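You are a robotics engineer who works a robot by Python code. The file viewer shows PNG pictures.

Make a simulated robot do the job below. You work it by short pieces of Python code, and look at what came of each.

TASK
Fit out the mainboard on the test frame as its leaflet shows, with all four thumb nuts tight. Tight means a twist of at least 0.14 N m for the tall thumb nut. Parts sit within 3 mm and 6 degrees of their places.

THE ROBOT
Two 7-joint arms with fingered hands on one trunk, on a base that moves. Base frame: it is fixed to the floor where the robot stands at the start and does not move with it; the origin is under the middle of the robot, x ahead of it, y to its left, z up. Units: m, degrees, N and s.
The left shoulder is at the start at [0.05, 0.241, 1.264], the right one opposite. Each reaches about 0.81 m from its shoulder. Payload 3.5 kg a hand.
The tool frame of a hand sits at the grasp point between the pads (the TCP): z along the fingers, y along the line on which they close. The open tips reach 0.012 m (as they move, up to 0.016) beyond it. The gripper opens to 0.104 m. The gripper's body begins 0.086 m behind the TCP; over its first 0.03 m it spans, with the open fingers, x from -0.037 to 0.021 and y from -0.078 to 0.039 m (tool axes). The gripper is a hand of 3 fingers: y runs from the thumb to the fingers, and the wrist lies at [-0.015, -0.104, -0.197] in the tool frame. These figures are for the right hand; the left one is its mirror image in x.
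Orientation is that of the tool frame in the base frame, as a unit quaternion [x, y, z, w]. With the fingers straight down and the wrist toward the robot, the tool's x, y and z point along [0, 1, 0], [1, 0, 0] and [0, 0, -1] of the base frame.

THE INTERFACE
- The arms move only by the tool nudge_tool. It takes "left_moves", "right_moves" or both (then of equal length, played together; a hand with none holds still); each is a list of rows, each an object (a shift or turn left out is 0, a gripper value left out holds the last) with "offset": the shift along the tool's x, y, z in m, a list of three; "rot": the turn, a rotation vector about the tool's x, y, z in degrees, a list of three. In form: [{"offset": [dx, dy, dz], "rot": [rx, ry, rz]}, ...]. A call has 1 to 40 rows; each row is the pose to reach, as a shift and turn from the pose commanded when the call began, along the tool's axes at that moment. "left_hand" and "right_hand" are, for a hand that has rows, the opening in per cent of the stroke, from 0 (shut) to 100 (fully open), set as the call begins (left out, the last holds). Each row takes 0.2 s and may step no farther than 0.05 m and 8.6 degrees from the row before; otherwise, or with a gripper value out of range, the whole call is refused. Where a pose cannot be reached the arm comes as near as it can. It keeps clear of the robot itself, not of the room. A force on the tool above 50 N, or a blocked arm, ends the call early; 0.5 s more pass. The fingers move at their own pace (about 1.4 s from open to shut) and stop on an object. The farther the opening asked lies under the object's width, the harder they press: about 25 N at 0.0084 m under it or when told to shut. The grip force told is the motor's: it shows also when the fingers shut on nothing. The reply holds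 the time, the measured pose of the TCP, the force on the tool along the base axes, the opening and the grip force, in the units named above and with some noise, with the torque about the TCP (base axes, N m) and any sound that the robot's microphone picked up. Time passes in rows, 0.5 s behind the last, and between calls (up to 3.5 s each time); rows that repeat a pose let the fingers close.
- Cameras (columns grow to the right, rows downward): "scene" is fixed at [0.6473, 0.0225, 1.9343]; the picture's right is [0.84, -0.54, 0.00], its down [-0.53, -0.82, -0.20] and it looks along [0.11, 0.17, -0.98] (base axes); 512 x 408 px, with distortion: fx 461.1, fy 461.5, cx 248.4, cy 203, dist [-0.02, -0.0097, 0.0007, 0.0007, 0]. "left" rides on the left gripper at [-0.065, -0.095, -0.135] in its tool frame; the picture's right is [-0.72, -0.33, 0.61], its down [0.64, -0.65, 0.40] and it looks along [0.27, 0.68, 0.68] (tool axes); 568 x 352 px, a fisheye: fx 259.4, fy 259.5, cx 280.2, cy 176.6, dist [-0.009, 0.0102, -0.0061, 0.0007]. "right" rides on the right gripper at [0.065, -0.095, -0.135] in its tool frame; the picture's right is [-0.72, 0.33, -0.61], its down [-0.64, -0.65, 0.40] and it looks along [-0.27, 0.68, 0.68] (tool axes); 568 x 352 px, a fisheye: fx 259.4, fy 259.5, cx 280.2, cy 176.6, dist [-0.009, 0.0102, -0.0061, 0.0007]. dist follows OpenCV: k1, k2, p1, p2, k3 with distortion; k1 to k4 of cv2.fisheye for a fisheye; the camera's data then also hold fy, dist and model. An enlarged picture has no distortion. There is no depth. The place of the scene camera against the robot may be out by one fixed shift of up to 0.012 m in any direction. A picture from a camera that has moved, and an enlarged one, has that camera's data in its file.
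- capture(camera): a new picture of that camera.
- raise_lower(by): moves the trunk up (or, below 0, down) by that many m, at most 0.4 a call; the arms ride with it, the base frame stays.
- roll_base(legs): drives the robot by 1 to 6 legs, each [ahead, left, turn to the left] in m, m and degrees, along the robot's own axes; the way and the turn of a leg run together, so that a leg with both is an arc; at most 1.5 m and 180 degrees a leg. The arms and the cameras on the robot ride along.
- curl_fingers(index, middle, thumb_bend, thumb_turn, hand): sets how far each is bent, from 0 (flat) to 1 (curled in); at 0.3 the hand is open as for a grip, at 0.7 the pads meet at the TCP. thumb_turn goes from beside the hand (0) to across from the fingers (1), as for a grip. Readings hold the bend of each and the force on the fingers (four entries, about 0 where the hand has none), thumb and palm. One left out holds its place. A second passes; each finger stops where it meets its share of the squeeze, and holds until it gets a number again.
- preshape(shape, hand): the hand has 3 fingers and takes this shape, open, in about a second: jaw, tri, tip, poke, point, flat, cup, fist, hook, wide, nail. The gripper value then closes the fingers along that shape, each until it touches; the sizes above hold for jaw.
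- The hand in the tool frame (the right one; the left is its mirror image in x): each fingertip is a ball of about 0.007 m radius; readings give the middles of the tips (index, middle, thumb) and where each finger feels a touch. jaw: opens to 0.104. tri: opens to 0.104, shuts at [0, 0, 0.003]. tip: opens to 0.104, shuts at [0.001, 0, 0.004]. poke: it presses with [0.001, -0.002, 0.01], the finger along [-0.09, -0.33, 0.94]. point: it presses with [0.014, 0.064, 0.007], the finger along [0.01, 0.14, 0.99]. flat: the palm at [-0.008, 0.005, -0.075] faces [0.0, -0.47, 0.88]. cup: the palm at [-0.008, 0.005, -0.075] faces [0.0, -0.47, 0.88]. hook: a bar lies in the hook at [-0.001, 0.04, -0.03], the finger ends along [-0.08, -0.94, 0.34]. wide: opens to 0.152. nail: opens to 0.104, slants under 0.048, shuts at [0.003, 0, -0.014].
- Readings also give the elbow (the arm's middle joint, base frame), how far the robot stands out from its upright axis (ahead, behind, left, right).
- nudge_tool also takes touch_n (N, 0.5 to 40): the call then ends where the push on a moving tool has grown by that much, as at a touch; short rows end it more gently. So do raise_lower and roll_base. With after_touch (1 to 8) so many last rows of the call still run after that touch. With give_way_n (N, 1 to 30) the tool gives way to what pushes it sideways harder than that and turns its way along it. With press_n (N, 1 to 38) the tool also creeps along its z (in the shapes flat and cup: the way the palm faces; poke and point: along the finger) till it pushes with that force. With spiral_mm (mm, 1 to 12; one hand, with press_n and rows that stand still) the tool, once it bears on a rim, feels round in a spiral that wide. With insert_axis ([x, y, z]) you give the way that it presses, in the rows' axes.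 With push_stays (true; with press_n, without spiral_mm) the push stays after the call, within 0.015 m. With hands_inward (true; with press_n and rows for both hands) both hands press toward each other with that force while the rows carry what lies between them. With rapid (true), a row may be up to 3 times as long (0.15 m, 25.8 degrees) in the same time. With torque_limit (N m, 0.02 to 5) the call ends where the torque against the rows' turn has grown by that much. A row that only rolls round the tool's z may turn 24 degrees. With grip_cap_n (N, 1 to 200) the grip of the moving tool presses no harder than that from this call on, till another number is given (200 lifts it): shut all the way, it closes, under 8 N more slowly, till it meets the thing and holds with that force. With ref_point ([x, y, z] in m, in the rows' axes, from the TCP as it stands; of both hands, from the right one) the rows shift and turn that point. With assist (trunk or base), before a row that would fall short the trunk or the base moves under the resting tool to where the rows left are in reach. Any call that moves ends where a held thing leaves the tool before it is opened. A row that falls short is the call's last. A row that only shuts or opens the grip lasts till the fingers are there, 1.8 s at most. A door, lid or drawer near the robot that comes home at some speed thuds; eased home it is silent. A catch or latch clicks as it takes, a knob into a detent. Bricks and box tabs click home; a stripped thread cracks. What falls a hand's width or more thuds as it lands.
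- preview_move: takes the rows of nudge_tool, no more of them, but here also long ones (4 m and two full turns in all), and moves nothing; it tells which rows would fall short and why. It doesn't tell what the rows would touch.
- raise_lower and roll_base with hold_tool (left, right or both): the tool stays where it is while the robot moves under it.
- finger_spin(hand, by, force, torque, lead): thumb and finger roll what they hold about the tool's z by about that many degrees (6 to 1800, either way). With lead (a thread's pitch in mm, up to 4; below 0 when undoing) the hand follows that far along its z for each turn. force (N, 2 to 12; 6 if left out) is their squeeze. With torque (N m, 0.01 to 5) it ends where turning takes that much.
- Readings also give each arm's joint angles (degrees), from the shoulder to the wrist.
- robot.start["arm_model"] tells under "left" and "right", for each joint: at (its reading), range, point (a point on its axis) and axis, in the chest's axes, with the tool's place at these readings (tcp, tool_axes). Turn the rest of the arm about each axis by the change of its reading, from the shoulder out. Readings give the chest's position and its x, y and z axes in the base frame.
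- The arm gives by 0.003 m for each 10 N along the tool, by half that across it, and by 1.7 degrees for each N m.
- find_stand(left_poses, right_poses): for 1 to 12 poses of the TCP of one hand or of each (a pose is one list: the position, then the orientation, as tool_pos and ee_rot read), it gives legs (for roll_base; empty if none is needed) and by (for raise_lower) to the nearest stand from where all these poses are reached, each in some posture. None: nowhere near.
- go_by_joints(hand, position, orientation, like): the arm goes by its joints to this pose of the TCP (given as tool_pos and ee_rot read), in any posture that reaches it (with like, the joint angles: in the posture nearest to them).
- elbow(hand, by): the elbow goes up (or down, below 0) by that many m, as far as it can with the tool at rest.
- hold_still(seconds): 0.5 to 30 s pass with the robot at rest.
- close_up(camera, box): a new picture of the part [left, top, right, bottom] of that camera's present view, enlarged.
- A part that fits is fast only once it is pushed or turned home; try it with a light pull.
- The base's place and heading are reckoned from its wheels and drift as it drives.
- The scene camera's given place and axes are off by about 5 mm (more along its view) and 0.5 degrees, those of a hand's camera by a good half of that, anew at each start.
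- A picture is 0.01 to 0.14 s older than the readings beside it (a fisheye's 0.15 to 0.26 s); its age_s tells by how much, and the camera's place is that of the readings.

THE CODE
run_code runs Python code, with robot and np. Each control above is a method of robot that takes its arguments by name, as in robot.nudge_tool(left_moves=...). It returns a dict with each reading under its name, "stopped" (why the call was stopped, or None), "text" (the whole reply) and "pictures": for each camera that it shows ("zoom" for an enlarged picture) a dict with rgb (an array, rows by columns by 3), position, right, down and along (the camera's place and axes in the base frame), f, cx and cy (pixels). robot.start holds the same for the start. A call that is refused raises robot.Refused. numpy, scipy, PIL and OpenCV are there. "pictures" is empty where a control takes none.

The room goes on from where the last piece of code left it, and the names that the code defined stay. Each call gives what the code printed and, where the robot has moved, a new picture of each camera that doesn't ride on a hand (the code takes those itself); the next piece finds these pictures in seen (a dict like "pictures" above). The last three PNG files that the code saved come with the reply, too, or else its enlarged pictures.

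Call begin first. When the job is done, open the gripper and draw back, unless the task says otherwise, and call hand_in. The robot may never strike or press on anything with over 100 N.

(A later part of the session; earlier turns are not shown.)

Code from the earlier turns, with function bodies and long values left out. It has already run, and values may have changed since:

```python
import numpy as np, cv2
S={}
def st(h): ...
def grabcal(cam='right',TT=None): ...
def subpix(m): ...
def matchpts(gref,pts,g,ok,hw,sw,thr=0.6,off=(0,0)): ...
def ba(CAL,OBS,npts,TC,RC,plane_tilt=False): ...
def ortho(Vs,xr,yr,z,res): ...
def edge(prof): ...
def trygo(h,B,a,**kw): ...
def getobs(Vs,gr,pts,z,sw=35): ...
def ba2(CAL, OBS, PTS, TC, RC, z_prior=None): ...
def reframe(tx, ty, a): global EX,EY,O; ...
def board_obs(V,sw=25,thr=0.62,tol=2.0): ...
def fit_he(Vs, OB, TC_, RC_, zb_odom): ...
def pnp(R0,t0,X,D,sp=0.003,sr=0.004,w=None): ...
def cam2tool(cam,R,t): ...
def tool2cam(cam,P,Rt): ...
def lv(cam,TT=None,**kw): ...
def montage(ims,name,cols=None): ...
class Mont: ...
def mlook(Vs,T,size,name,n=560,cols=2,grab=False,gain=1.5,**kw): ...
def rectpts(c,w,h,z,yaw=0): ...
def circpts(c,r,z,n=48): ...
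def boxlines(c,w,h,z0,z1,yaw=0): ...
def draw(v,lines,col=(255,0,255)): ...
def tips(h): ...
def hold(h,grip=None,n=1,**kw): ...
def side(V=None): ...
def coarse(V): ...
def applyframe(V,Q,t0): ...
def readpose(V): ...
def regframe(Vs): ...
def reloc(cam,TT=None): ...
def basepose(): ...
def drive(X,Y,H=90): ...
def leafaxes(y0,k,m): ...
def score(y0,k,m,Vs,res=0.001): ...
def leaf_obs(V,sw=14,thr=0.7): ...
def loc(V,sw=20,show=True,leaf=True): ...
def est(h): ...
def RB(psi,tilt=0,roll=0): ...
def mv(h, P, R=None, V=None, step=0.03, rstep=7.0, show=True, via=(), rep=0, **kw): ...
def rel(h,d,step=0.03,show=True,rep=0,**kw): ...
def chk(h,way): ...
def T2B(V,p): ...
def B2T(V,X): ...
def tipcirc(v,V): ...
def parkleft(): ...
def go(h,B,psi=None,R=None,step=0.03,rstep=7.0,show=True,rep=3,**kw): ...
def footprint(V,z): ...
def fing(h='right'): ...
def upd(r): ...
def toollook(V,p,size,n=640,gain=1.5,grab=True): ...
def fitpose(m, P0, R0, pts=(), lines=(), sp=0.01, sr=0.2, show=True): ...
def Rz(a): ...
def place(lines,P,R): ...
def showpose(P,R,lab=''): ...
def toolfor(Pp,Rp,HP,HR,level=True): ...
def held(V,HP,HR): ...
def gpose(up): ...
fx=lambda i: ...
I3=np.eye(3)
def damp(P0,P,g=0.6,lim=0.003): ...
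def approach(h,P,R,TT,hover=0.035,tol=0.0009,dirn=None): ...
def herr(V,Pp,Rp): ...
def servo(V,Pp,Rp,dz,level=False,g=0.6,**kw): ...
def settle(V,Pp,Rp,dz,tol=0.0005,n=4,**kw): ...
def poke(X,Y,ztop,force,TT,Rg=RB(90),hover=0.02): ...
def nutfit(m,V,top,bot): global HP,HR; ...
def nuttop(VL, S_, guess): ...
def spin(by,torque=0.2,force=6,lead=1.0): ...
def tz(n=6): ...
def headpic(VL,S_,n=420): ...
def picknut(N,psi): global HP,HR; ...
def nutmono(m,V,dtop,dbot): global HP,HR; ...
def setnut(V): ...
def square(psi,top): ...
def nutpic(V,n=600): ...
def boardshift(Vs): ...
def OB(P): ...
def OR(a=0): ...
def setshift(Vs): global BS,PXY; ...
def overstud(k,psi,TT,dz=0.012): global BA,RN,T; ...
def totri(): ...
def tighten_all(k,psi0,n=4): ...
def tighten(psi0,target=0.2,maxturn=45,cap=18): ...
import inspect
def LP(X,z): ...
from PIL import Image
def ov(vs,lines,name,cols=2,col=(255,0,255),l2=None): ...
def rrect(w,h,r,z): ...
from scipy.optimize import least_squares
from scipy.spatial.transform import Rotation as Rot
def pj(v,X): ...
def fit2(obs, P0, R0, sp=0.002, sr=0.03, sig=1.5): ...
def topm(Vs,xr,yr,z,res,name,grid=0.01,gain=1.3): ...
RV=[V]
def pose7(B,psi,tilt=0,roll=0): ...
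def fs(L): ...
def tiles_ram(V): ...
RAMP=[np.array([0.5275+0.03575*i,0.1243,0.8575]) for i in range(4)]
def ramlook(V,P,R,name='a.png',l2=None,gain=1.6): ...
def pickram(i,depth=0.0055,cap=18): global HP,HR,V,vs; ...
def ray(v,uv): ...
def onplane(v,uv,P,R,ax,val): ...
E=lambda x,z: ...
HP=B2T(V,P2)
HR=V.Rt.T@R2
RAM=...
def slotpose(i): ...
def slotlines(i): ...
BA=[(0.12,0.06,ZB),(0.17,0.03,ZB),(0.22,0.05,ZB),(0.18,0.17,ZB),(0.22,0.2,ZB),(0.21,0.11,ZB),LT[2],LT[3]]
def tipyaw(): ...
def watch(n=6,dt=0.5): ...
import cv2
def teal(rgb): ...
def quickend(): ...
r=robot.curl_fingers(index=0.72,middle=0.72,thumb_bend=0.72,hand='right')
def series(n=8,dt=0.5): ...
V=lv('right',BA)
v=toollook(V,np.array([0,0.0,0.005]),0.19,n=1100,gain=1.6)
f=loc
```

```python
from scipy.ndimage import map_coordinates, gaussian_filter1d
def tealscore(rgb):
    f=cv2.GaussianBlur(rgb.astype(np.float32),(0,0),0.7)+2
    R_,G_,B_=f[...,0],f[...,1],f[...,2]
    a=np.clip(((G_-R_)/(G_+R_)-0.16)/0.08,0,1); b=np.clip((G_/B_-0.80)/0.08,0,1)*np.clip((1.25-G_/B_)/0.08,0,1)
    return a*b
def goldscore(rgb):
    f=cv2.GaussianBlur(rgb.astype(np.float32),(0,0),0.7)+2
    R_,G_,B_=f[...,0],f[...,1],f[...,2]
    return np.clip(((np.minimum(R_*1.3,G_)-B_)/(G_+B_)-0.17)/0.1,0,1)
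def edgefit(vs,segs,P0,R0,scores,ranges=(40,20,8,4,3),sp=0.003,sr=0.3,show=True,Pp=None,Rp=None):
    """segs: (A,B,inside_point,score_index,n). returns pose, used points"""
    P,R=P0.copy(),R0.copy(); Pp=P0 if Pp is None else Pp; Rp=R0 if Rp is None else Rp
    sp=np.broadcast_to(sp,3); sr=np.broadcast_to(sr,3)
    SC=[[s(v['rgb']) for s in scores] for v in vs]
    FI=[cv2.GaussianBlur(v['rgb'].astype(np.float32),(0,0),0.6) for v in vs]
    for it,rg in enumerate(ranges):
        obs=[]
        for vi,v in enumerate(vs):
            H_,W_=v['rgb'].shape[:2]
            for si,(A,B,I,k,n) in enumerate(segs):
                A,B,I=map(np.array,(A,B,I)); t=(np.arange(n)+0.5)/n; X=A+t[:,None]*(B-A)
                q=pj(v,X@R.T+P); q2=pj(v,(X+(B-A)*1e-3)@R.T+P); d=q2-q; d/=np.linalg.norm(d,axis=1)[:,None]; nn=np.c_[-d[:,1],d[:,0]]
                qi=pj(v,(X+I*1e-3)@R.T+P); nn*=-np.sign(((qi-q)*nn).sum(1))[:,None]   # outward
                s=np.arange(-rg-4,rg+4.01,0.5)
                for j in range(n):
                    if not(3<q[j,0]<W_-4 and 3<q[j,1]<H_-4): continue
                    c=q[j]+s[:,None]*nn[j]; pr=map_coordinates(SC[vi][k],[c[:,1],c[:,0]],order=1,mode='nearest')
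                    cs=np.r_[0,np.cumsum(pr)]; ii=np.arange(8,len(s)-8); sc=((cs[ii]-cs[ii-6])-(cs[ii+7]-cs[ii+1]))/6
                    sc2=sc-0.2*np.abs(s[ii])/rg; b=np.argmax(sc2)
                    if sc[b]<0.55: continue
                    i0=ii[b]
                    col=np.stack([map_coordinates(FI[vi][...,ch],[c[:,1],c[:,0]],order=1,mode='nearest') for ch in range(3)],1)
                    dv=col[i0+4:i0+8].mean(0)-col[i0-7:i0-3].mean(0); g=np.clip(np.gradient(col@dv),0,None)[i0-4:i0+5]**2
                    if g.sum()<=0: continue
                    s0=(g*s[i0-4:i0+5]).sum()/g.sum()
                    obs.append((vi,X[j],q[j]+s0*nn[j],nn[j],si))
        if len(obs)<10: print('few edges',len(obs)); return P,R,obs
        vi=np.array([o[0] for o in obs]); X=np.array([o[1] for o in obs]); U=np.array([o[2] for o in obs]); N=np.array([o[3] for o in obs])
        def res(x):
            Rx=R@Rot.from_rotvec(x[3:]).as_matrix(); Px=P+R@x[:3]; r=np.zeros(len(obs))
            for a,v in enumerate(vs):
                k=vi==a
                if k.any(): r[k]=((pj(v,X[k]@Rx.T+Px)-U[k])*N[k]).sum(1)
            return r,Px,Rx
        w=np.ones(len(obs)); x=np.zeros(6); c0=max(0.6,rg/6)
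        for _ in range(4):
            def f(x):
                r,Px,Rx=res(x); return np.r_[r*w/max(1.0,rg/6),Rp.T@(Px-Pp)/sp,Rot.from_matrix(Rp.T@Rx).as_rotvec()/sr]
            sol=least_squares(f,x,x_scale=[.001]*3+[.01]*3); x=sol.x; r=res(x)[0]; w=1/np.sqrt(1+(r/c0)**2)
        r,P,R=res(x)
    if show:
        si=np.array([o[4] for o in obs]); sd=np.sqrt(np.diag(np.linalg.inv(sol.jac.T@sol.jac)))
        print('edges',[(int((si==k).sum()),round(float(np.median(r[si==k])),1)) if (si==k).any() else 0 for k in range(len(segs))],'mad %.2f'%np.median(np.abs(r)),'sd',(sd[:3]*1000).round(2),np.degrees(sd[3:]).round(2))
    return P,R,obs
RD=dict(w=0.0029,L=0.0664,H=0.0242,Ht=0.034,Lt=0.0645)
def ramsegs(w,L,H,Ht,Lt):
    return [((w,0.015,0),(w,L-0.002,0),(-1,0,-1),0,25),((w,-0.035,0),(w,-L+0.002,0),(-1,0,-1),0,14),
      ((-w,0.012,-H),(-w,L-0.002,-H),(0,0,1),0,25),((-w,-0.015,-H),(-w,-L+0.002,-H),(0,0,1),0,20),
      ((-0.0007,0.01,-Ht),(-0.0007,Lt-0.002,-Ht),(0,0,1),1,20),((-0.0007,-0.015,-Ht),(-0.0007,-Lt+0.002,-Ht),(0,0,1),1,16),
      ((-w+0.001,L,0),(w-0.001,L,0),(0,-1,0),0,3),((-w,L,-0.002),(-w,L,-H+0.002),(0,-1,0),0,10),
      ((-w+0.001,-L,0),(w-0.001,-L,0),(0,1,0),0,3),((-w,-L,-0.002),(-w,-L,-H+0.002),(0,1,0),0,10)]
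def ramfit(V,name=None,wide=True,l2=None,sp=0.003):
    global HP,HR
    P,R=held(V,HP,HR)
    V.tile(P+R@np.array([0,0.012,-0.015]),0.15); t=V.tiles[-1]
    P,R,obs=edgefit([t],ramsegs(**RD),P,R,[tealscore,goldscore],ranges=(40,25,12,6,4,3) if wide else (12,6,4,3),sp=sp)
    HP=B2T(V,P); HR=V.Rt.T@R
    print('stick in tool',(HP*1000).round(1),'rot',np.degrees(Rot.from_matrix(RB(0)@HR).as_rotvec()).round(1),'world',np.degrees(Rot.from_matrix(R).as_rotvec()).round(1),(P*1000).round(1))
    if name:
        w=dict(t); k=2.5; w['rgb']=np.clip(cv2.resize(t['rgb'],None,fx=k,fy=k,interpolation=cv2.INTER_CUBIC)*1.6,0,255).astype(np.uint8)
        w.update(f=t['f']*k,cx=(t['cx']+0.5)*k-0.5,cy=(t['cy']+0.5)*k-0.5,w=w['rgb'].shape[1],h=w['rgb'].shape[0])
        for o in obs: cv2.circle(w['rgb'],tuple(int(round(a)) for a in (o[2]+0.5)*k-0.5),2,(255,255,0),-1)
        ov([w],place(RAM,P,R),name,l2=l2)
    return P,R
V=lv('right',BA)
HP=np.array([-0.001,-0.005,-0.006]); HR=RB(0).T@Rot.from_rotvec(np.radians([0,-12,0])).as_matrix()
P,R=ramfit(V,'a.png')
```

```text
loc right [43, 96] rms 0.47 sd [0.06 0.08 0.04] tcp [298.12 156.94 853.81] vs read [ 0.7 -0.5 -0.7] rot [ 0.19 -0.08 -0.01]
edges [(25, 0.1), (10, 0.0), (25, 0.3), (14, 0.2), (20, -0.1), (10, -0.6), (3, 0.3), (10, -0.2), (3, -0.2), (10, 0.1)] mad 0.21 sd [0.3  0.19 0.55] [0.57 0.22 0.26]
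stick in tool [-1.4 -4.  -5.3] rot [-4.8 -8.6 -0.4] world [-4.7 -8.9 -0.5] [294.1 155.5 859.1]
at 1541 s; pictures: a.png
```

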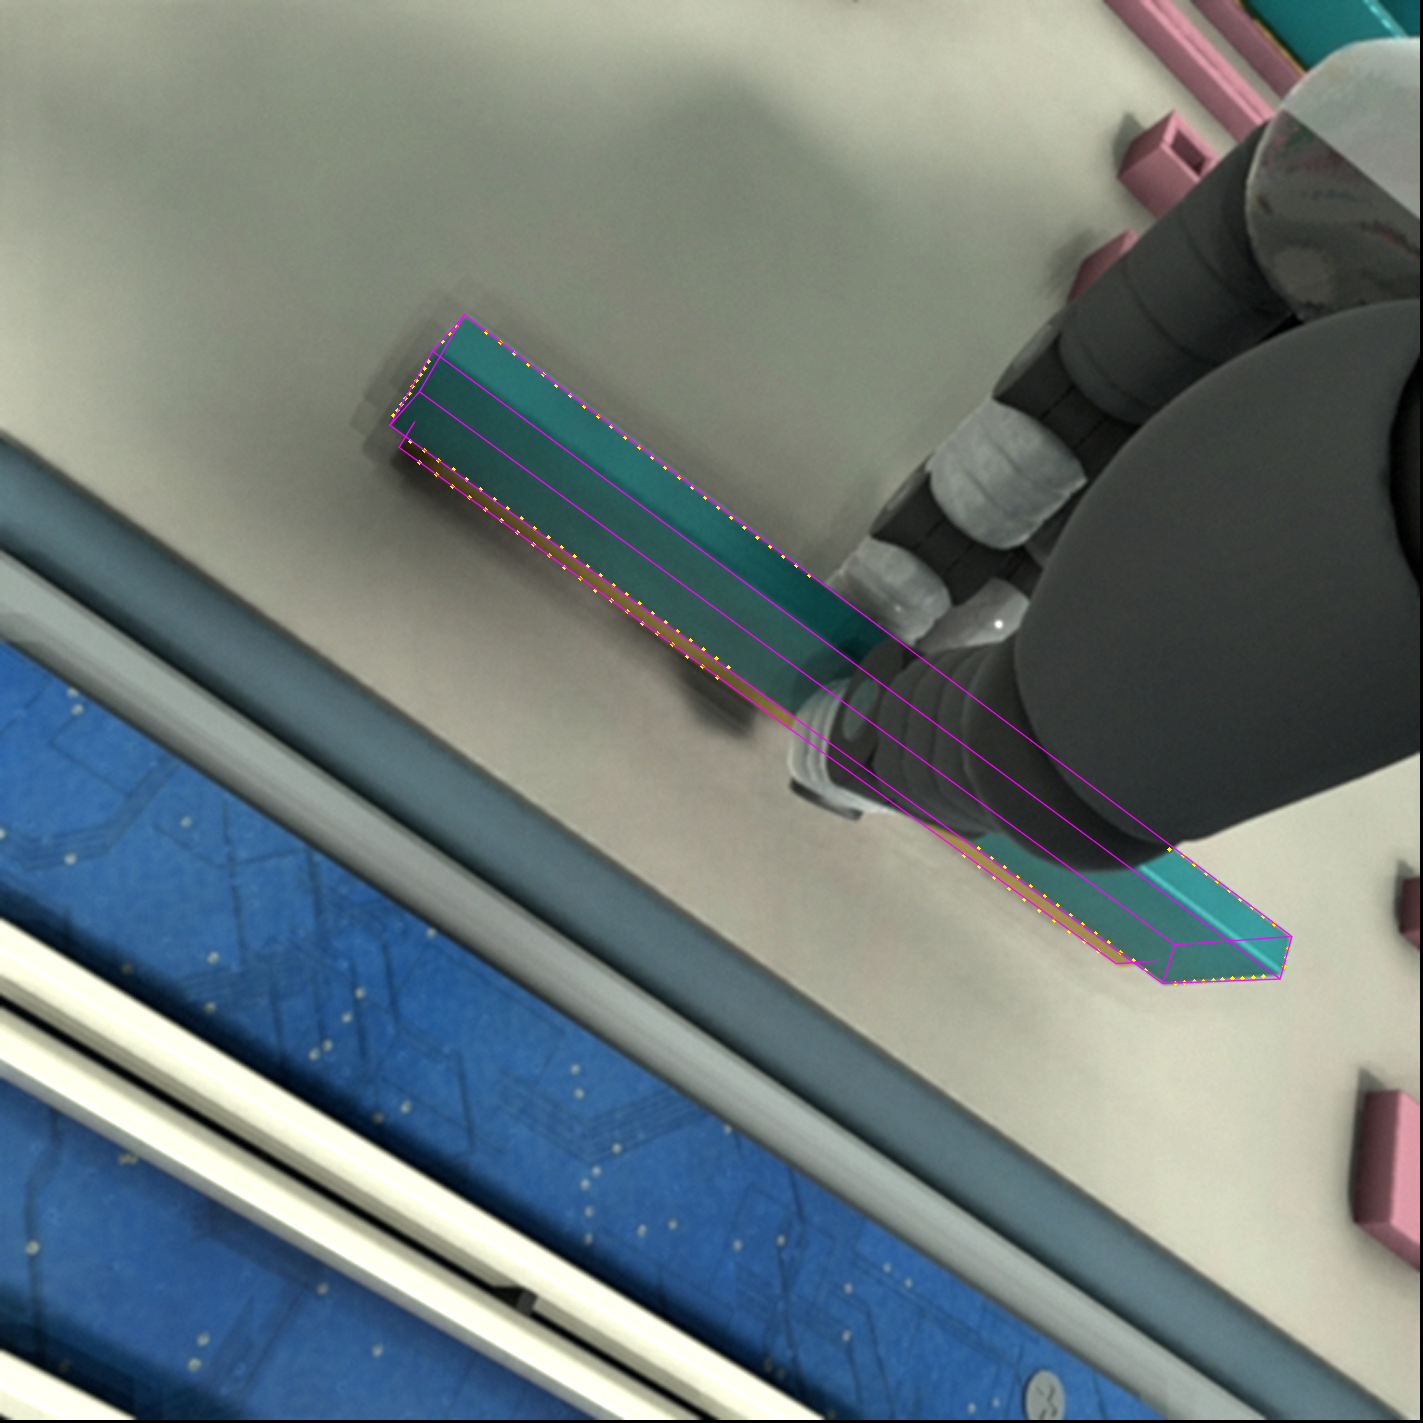

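```python
def segpts(w,L,H):
    return [((w,-L+0.002,0),(w,L-0.002,0),(-1,0,-1),0,40),((-w,-L+0.024,-H),(-w,L-0.024,-H),(0,0,1),0,30),
      ((-w+0.001,L,0),(w-0.001,L,0),(0,-1,0),0,4),((-w+0.001,-L,0),(w-0.001,-L,0),(0,1,0),0,4),
      ((-w,-L,-0.002),(-w,-L,-H+0.008),(0,1,0),0,8),((w,L,-0.002),(w,L,-H+0.008),(0,-1,0),0,8),((w,-L,-0.002),(w,-L,-H+0.008),(0,1,0),0,8),((-w,L,-0.002),(-w,L,-H+0.008),(0,-1,0),0,8)]
CALV=[]
for W in RV:
    CALV.append([W.look(np.array([0.58,y,0.845]),0.16,n=1100,grab=False,gain=1.0) for y in (0.124,)][0])
vs=[dict(v,rgb=np.clip(v['rgb']*1.5,0,255).astype(np.uint8)) for v in CALV[2:]]
ov(vs,sum([place(boxlines((0,0),0.0058,0.1328,-0.0242,0),p,I3) for p in RAMP],[]),'a.png')
vs=[dict(v,rgb=np.clip(v['rgb']*1.5,0,255).astype(np.uint8)) for v in CALV[:2]]
ov(vs,sum([place(boxlines((0,0),0.0058,0.1328,-0.0242,0),p,I3) for p in RAMP],[]),'b.png')
```

```text
at 1541 s; pictures: none, as the robot has not moved
```

View /workdir/runs/start0/a.png

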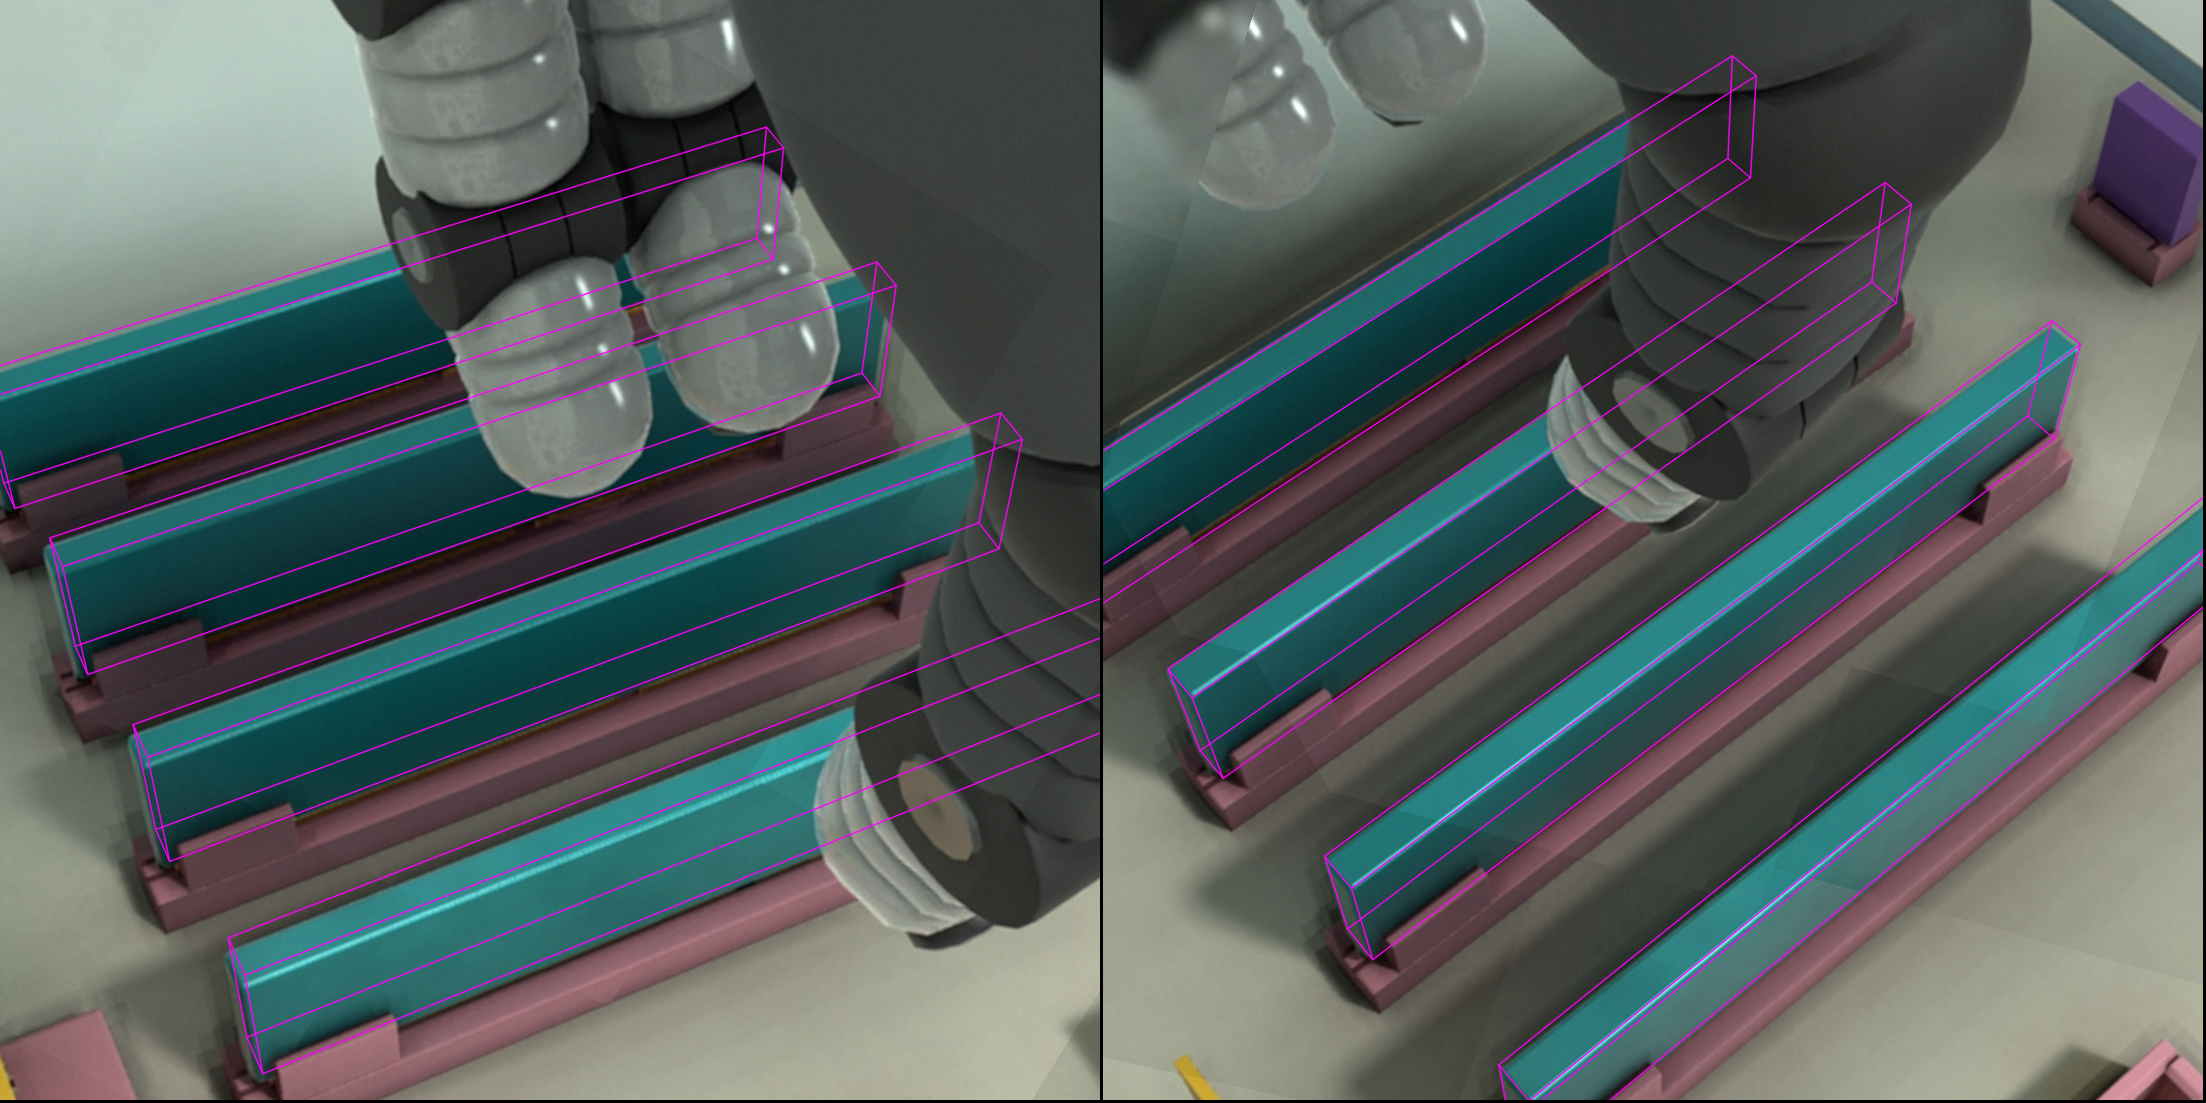

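View /workdir/runs/start0/b.png

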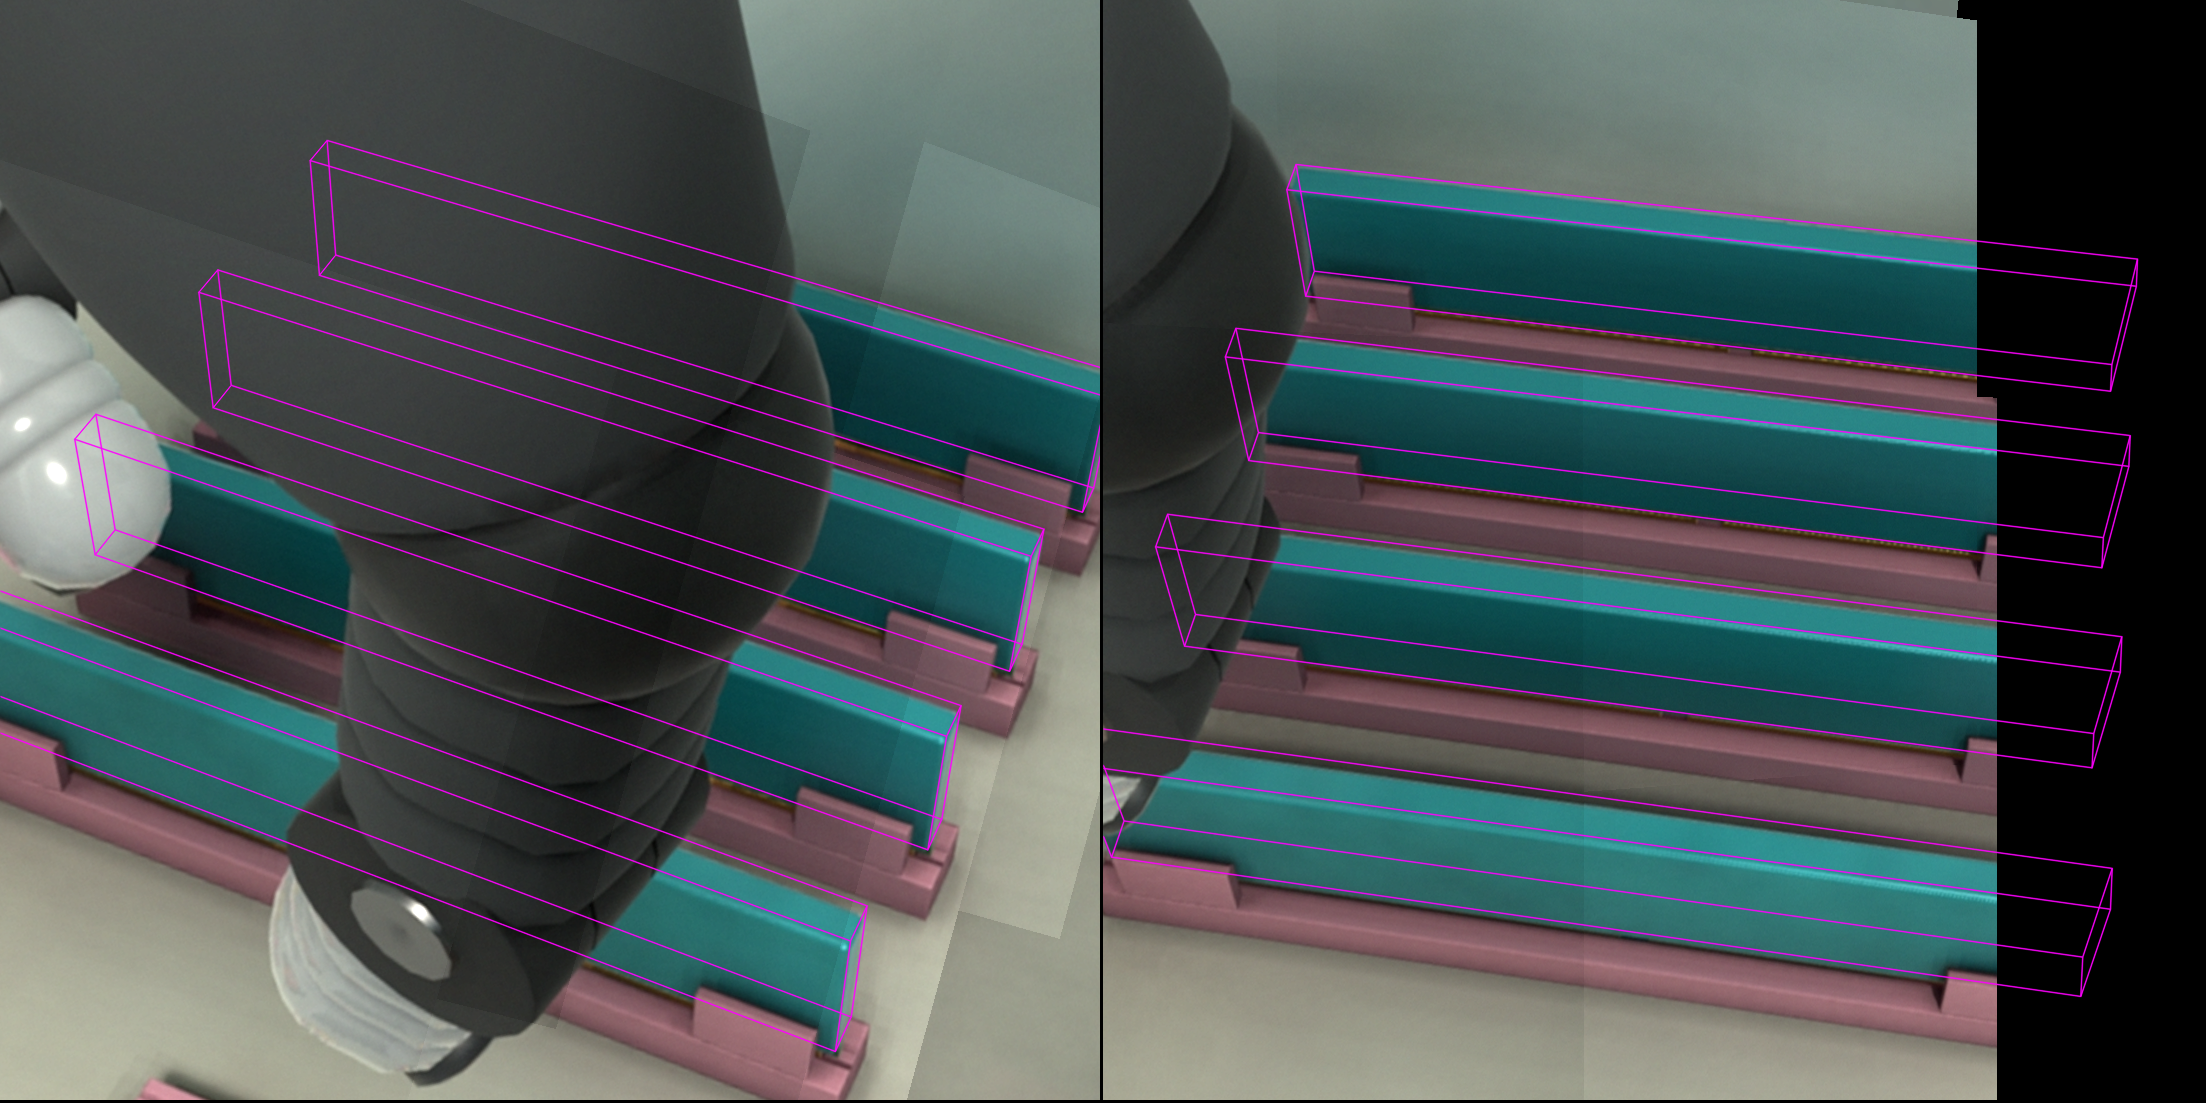

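```python
def findedges(v,segs,P,R,SCv,FIv,rg):
    out=[]; H_,W_=v['rgb'].shape[:2]
    for si,(A,B,I,k,n) in enumerate(segs):
        A,B,I=map(np.array,(A,B,I)); t=(np.arange(n)+0.5)/n; X=A+t[:,None]*(B-A)
        q=pj(v,X@R.T+P); q2=pj(v,(X+(B-A)*1e-3)@R.T+P); d=q2-q; d/=np.linalg.norm(d,axis=1)[:,None]; nn=np.c_[-d[:,1],d[:,0]]
        qi=pj(v,(X+I*1e-3)@R.T+P); nn*=-np.sign(((qi-q)*nn).sum(1))[:,None]
        s=np.arange(-rg-8,rg+8.01,1.0)
        for j in range(n):
            if not(3<q[j,0]<W_-4 and 3<q[j,1]<H_-4): continue
            c=q[j]+s[:,None]*nn[j]; pr=map_coordinates(SCv[k],[c[:,1],c[:,0]],order=1,mode='nearest')
            cs=np.r_[0,np.cumsum(pr)]; ii=np.arange(8,len(s)-8); sc=((cs[ii]-cs[ii-6])-(cs[ii+7]-cs[ii+1]))/6
            b=np.argmax(sc-0.2*np.abs(s[ii])/rg)
            if sc[b]<0.55: continue
            i0=ii[b]; col=np.stack([map_coordinates(FIv[...,ch],[c[:,1],c[:,0]],order=1,mode='nearest') for ch in range(3)],1)
            dv=col[i0+4:i0+8].mean(0)-col[i0-7:i0-3].mean(0); g=np.clip(np.gradient(col@dv),0,None)[i0-4:i0+5]**2
            if g.sum()<=0: continue
            out.append((si,t[j],q[j]+(g*s[i0-4:i0+5]).sum()/g.sum()*nn[j],nn[j]))
    return out
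SCs=[[tealscore(v['rgb'])] for v in CALV]; FIs=[cv2.GaussianBlur(v['rgb'].astype(np.float32),(0,0),0.8) for v in CALV]
x0=np.r_[2.9,66.4,24.2,857.5,[527.5+35.75*i for i in range(4)],[124.3]*4,[0]*4,[0]*24]
def unpack(x,vi,k):
    d=x[16+6*vi:22+6*vi]; P=np.array([x[4+k],x[8+k],x[3]])/1000; R=Rot.from_rotvec([0,np.radians(x[12+k]),0]).as_matrix()
    Q=Rot.from_rotvec(np.radians(d[3:])).as_matrix(); c=CALV[vi]['position']
    return Q@(P-c)+c+d[:3]/1000,Q@R
x=x0.copy()
for rg in (16,8,4):
    OBS=[]
    for vi,v in enumerate(CALV):
        for k in range(4):
            P,R=unpack(x,vi,k); sg=segpts(*x[:3]/1000); cy=(v['position']-P)[1]
            ok=[0,1]+([2,5] if cy>0.0665 else [2,7])+([3,6] if cy<-0.0665 else [3,4])
            o=[e for e in findedges(v,sg,P,R,SCs[vi],FIs[vi],rg) if e[0] in ok]
            if o: OBS.append((vi,k,np.array([e[0] for e in o]),np.array([e[1] for e in o]),np.array([e[2] for e in o]),np.array([e[3] for e in o])))
    def rr(x):
        sg=segpts(*x[:3]/1000); A=np.array([s[0] for s in sg]); B=np.array([s[1] for s in sg]); r=[]
        for vi,k,si,t,U,N in OBS:
            P,R=unpack(x,vi,k); X=A[si]+t[:,None]*(B[si]-A[si]); r.append(((pj(CALV[vi],X@R.T+P)-U)*N).sum(1))
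        return np.concatenate(r)
    pw=np.r_[[0.01]*12,[1/0.7]*4,([1/0.25]*3+[1/0.06]*3)*2,([1/0.8]*3+[1/0.12]*3)*2]
    w=1
    for _ in range(4):
        sol=least_squares(lambda x:np.r_[rr(x)*w/2.5,(x-x0)*pw],x); x=sol.x; r=rr(x); w=1/np.sqrt(1+(r/max(1,rg/5))**2)
    print(len(r),np.median(np.abs(r)).round(2),x[:16].round(2))
print(np.sqrt(np.diag(np.linalg.inv(sol.jac.T@sol.jac)))[:16].round(2)); print(x[16:].reshape(4,6).round(2))
si=np.concatenate([o[2] for o in OBS]); print([(int((si==k).sum()),np.median(r[si==k]).round(2)) for k in range(8) if (si==k).any()])
```

```text
877 0.38 [  2.63  66.25  23.84 856.3  527.18 563.29 599.56 635.57 124.7  124.95 124.92 123.25   0.44   0.05   0.41   0.12]
882 0.36 [  2.69  66.19  23.73 856.5  526.99 563.07 599.31 635.27 124.75 125.01 124.89 123.05   0.25  -0.15   0.2   -0.1 ]
865 0.34 [  2.72  66.15  23.67 856.7  526.83 562.89 599.1  635.03 124.88 125.16 124.98 122.87   0.17  -0.21   0.13  -0.15]
[0.09 0.23 0.25 0.98 0.63 0.75 0.88 1.01 0.43 0.44 0.45 0.53 0.36 0.35 0.39 0.42]
[[ 0.05 -0.03 -0.04  0.01  0.02 -0.03]
 [-0.01  0.   -0.03  0.02  0.01 -0.04]
 [-0.09  0.25  0.11 -0.02  0.06  0.06]
 [-0.37  0.02  0.59 -0.02 -0.12 -0.08]]
[(429, np.float64(0.01)), (315, np.float64(0.01)), (24, np.float64(-2.65)), (11, np.float64(-7.31)), (15, np.float64(-0.15)), (39, np.float64(3.47)), (24, np.float64(0.25)), (8, np.float64(0.05))]
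at 1541 s; pictures: none, as the robot has not moved
```

```python
RD=dict(w=0.00272,L=0.0663,H=0.0237,Ht=0.0325,Lt=0.0645)
RAM=boxlines((0,0),0.0056,0.1328,-0.0237,0.0)+[np.array([(-0.0007,0.0645,-0.0237),(-0.0007,0.0645,-0.0325),(-0.0007,-0.0645,-0.0325),(-0.0007,-0.0645,-0.0237)])]
P,R=ramfit(V,wide=False)
hold('right',n=8,press_n=4); st('right'); fing()
V=lv('right',BA); P,R=ramfit(V,'a.png')
print('tab ends',[((P+R@np.array([0,y,-RD['Ht']]))*1000).round(1) for y in (0.0645,-0.0645)])
```

```text
edges [(25, 0.1), (10, -0.0), (25, 0.3), (14, 0.2), (20, -0.1), (11, -0.6), (3, 0.4), (10, -0.1), (3, -0.1), (10, -0.0)] mad 0.16 sd [0.29 0.18 0.5 ] [0.54 0.22 0.26]
stick in tool [-1.4 -4.  -5.6] rot [-4.7 -7.3 -0.4] world [-4.6 -7.5 -0.5] [294.1 155.6 859.4]
right B [298.  157.5 850.1] psi -0.1 z [ 0.003  0.003 -1.   ] F [-0.   0.6  2.3] T [0.02 0.02 0.05] open 0.0005 grip 24.7 q [54, 42, -66, 78, 31, -100, 123] elb [ 319.  -99. 1112.] stop None
jaw open 0.0005 grip 24.7 ff [9.6, 13.4, 0.0, 0.0, 23.1, 0.0] tips [[7.1, 5.3, 2.5], [-11.5, 4.0, 1.3], [-2.8, -10.3, 4.5]] touch [[0.0069, 0.0005, 0.0034], [-0.011, -0.0002, 0.0017], [-0.0025, -0.0055, 0.0026]]
loc right [40, 90] rms 0.48 sd [0.06 0.09 0.05] tcp [298.22 156.86 849.06] vs read [-0.2 -0.6 -0.9] rot [ 0.01 -0.06 -0.04]
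edges [(25, 0.1), (9, -0.1), (25, 0.2), (13, 0.1), (20, -0.0), (12, -0.3), (3, 0.7), (10, -0.2), (3, 0.0), (10, -0.1)] mad 0.18 sd [0.36 0.13 0.56] [0.52 0.25 0.28]
stick in tool [ 0.7 -3.5 -5.8] rot [-0.4 -5.4  0.3] world [-0.3 -5.7  0.1] [294.7 157.5 854.8]
tab ends [array([297.8, 221.9, 822.2]), array([298. ,  92.9, 822.8])]
at 1543 s; pictures: scene, a.png
```

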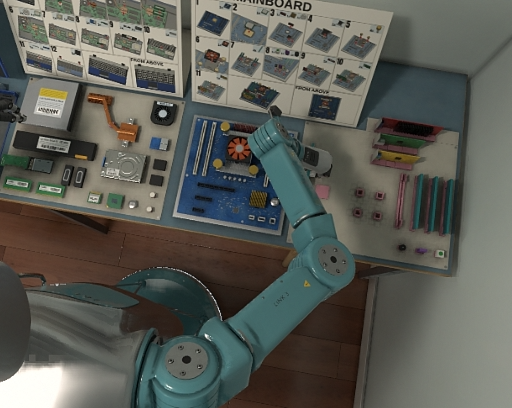

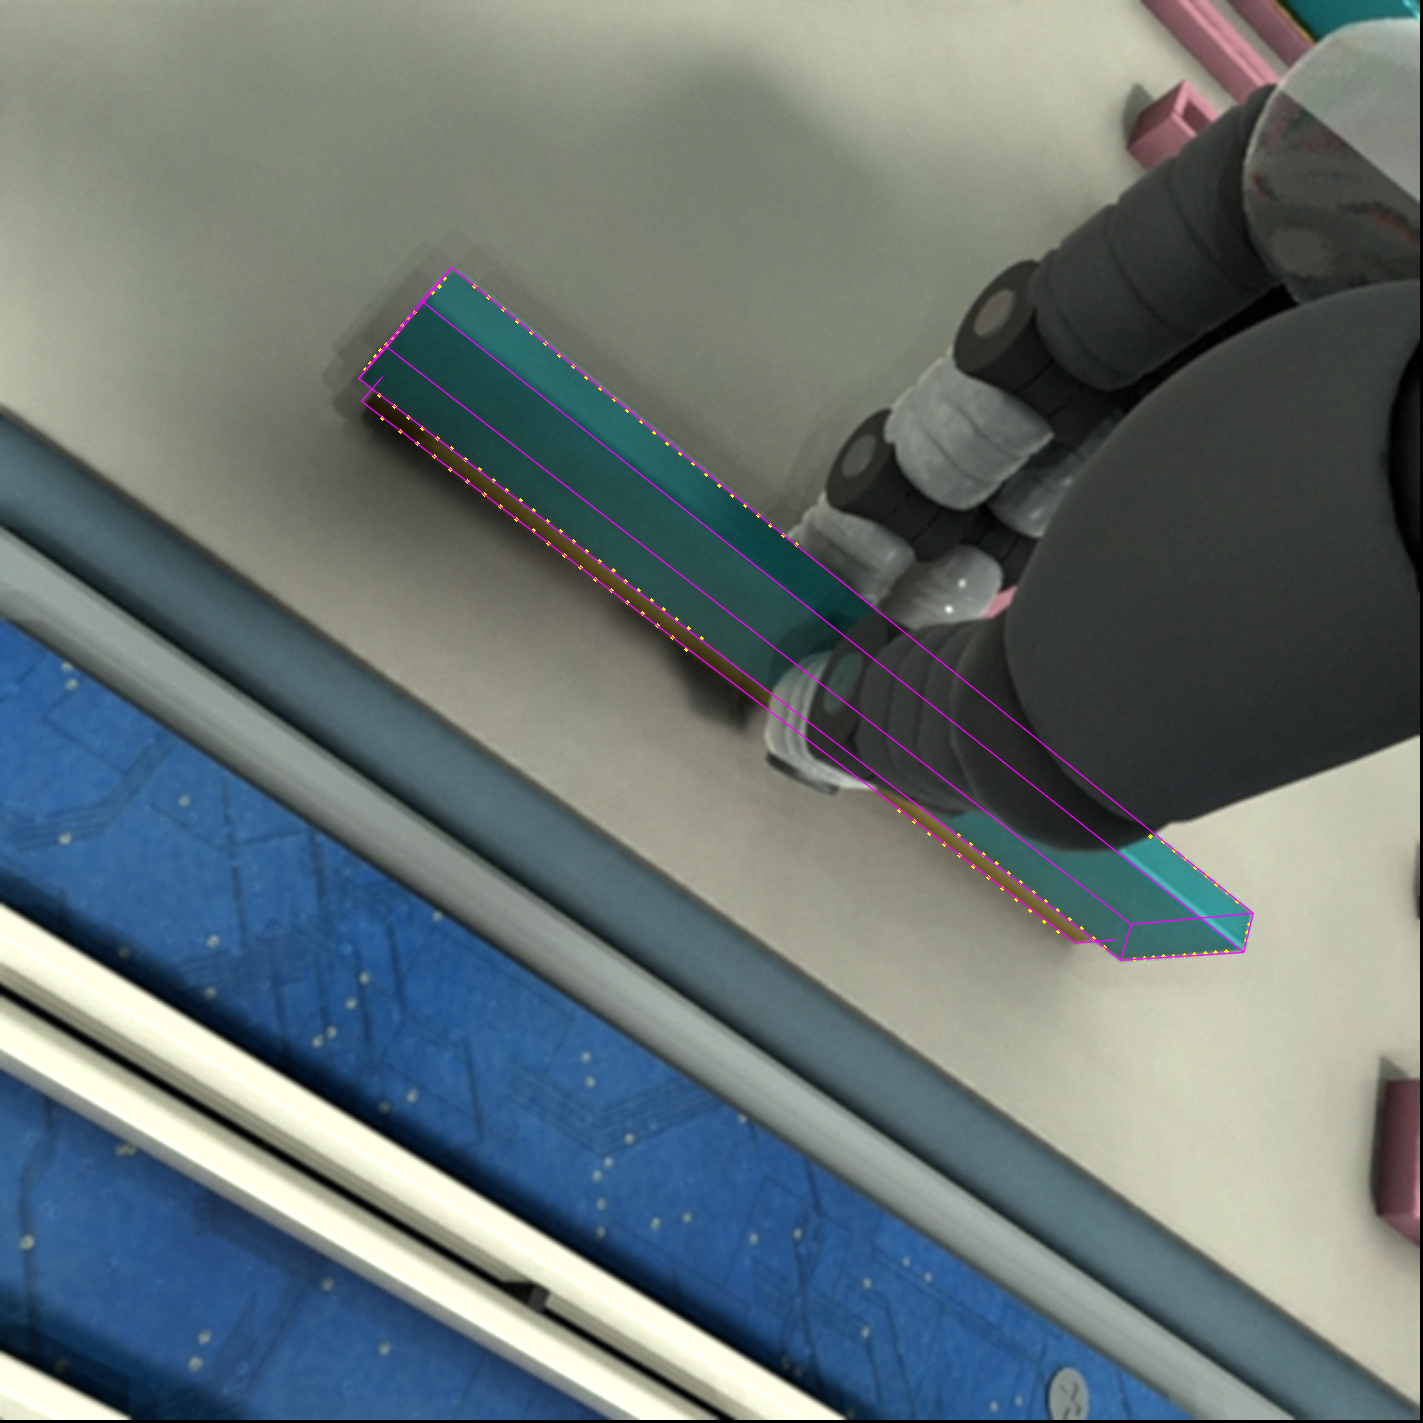

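```python
def rseries(n=8,dt=0.5):
    global HP,HR
    for i in range(n):
        upd(robot.hold_still(seconds=dt)); W=est('right')
        P,R=held(W,HP,HR); W.tile(P+R@np.array([0,0.012,-0.015]),0.15)
        P,R,obs=edgefit([W.tiles[-1]],ramsegs(**RD),P,R,[tealscore,goldscore],ranges=(40,20,8,4),show=False)
        HP=B2T(W,P); HR=W.Rt.T@R
        print((HP*1000).round(1),np.degrees(Rot.from_matrix(RB(0)@HR).as_rotvec()).round(1),len(obs),S['right_finger forces'][:2],(np.array(S['right_fingertips'])[:,:2]*1000).round(1).tolist())
rel('right',(0.002,0,0),step=0.0007,rep=1,show=False)
rel('right',(0,0,0.013),step=0.002,rep=1)
rseries(12,0.7)
```

```text
right B [300.3 157.9 861.5] psi -0.1 z [ 0.004  0.    -1.   ] F [-0.  -0.3 -1.2] T [ 0.02  0.02 -0.01] open 0.0 grip 25.4 q [54, 43, -65, 80, 31, -101, 123] elb [ 322.  -98. 1117.] stop None
[-0.2 -3.5 -5.5] [-2.3 -6.7 -3.2] 136 [9.7, 12.3] [[6.0, 4.7], [-10.1, 3.9], [-2.0, -10.3]]
[-0.2 -3.5 -5.5] [-2.4 -6.7 -3.2] 136 [9.7, 12.3] [[6.0, 4.7], [-10.1, 3.9], [-2.0, -10.3]]
[ 0.2 -3.3 -5.5] [-2.8 -6.5 -5.4] 138 [10.1, 11.9] [[6.3, 4.8], [-10.1, 3.9], [-2.0, -10.3]]
[ 0.2 -3.3 -5.5] [-2.9 -6.6 -5.4] 138 [10.1, 11.8] [[6.3, 4.8], [-10.1, 3.9], [-2.0, -10.3]]
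[ 0.2 -3.3 -5.4] [-2.9 -6.5 -5.4] 138 [10.1, 11.9] [[6.3, 4.8], [-10.1, 3.9], [-2.0, -10.3]]
[ 0.2 -3.3 -5.5] [-2.8 -6.5 -5.4] 138 [10.2, 11.9] [[6.3, 4.8], [-10.1, 3.9], [-2.0, -10.3]]
[ 0.2 -3.3 -5.5] [-2.9 -6.6 -5.4] 138 [10.1, 11.9] [[6.3, 4.8], [-10.1, 3.9], [-2.0, -10.3]]
[ 0.6 -4.2 -5.8] [-2.3 -7.3 -4.6] 136 [10.2, 11.5] [[6.3, 6.0], [-12.6, 2.3], [-0.7, -9.4]]
[ 1.2 -3.5 -5.4] [-2.9 -5.9 -5.4] 137 [9.5, 11.6] [[7.7, 5.1], [-11.0, 3.5], [-0.7, -9.4]]
[ 0.9 -3.2 -5.5] [-2.8 -5.3 -8.4] 141 [10.3, 11.2] [[6.3, 5.2], [-11.0, 3.5], [-0.9, -11.0]]
[ 0.9 -3.2 -5.5] [-2.8 -5.3 -8.3] 141 [10.2, 11.4] [[6.3, 5.2], [-11.0, 3.5], [-0.9, -11.0]]
[ 0.8 -3.3 -5.5] [-2.8 -5.3 -8.1] 141 [10.3, 11.3] [[6.3, 5.2], [-11.0, 3.5], [-0.9, -11.0]]
at 1554 s; pictures: scene, 3473_zoom.png, 3476_zoom.png, 3479_zoom.png
```

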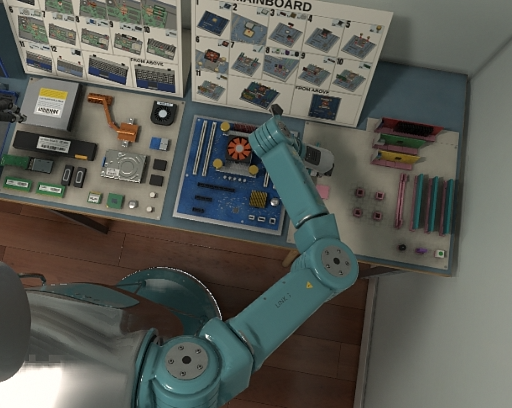

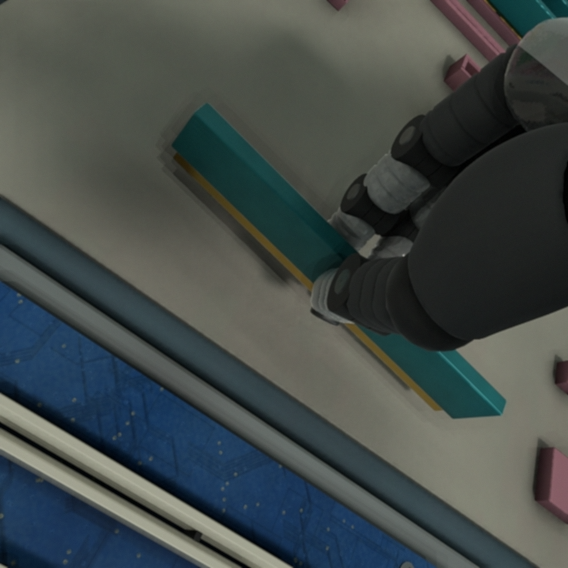

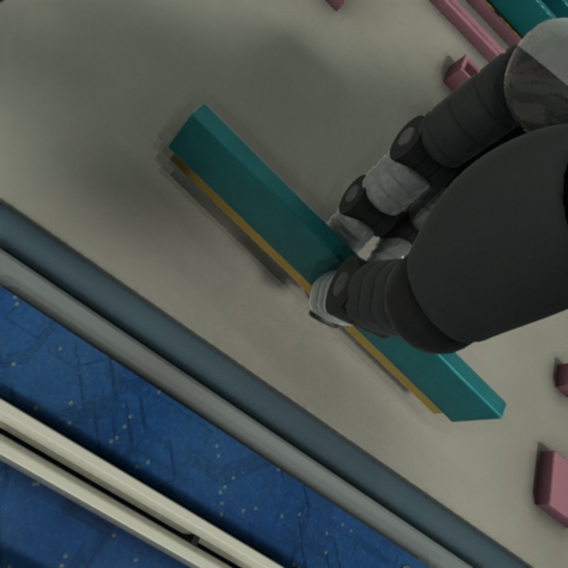

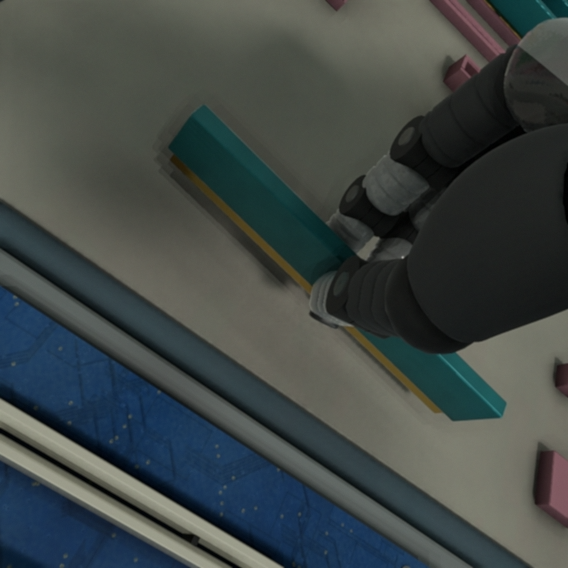

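```python
rel('right',(0,0,-0.004),step=0.002,rep=1,show=False)
print('cap 9'); hold('right',0,n=3,grip_cap_n=9); rseries(10,0.8)
print('cap 5'); hold('right',0,n=3,grip_cap_n=5); rseries(10,0.8)
Image.new('RGB',(8,8)).save('a.png')
```

```text
cap 9
[ 0.4 -2.9 -5.2] [-0.3 -5.  -9.2] 139 [3.8, 5.4] [[5.9, 7.8], [-9.1, 4.3], [-0.9, -11.0]]
[ 0.5 -2.8 -5.1] [-0.2 -5.  -9.2] 139 [3.8, 5.4] [[5.9, 7.8], [-9.1, 4.3], [-0.9, -11.0]]
[ 0.4 -2.9 -5.2] [-0.2 -5.  -9.2] 139 [3.7, 5.4] [[5.9, 7.8], [-9.1, 4.3], [-0.9, -11.0]]
[ 0.4 -2.9 -5.2] [-0.2 -5.  -9.2] 139 [3.7, 5.4] [[5.9, 7.8], [-9.1, 4.3], [-0.9, -11.0]]
[ 0.5 -2.9 -5.2] [-0.2 -5.  -9.2] 139 [3.7, 5.3] [[5.9, 7.8], [-9.1, 4.3], [-0.9, -11.0]]
[ 0.4 -2.9 -5.2] [-0.2 -5.1 -9.2] 139 [3.8, 5.4] [[5.9, 7.8], [-9.1, 4.3], [-0.9, -11.0]]
[ 0.5 -2.8 -5.1] [-0.3 -5.  -9.2] 139 [3.8, 5.4] [[5.9, 7.8], [-9.1, 4.3], [-0.9, -11.0]]
[ 0.4 -2.9 -5.2] [-0.2 -5.  -9.2] 139 [3.8, 5.3] [[5.9, 7.8], [-9.1, 4.3], [-0.9, -11.0]]
[ 0.5 -2.8 -5.2] [-0.2 -5.  -9.2] 139 [3.8, 5.3] [[5.9, 7.8], [-9.1, 4.3], [-0.9, -11.0]]
[ 0.3 -2.9 -5.2] [-0.2 -5.1 -8.8] 139 [3.7, 5.5] [[6.5, 6.9], [-9.1, 4.3], [-0.9, -11.0]]
cap 5
[ 0.  -1.3 -5.2] [ 1.2  3.  -7.8] 139 [2.3, 2.9] [[6.2, 7.3], [-10.3, 5.7], [-0.9, -10.7]]
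[-0.  -1.3 -5.2] [ 1.2  3.  -7.9] 139 [2.3, 2.9] [[6.2, 7.3], [-10.3, 5.7], [-0.9, -10.7]]
[-0.  -1.3 -5.2] [ 1.2  3.  -7.8] 139 [2.4, 2.9] [[6.2, 7.3], [-10.3, 5.7], [-0.9, -10.7]]
[-0.  -1.3 -5.2] [ 1.2  3.  -7.9] 139 [2.3, 2.8] [[6.2, 7.3], [-10.3, 5.7], [-0.9, -10.7]]
[-0.  -1.3 -5.2] [ 1.2  3.  -7.8] 139 [2.3, 2.8] [[6.2, 7.3], [-10.3, 5.7], [-0.9, -10.7]]
[-0.  -1.3 -5.2] [ 1.2  3.  -7.8] 139 [2.2, 2.8] [[6.2, 7.3], [-10.3, 5.7], [-0.9, -10.7]]
[-0.  -1.3 -5.2] [ 1.2  3.  -7.8] 139 [2.3, 2.9] [[6.2, 7.3], [-10.3, 5.7], [-0.9, -10.7]]
[-0.  -1.3 -5.2] [ 1.2  3.  -7.8] 139 [2.3, 2.9] [[6.2, 7.3], [-10.3, 5.7], [-0.9, -10.7]]
[ 0.  -1.3 -5.1] [ 1.1  3.  -7.9] 139 [2.4, 2.8] [[6.2, 7.3], [-10.3, 5.7], [-0.9, -10.7]]
[-0.  -1.3 -5.2] [ 1.2  3.  -7.8] 139 [2.3, 2.8] [[6.2, 7.3], [-10.3, 5.7], [-0.9, -10.7]]
at 1573 s; pictures: scene, a.png
```

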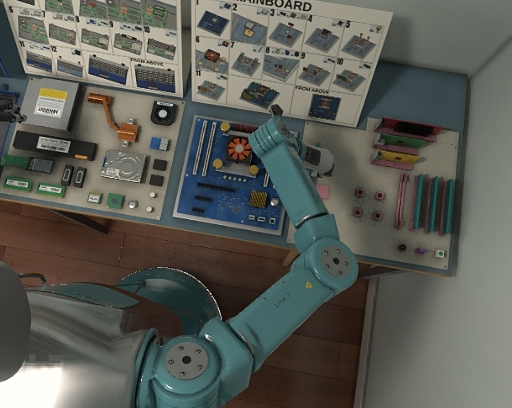

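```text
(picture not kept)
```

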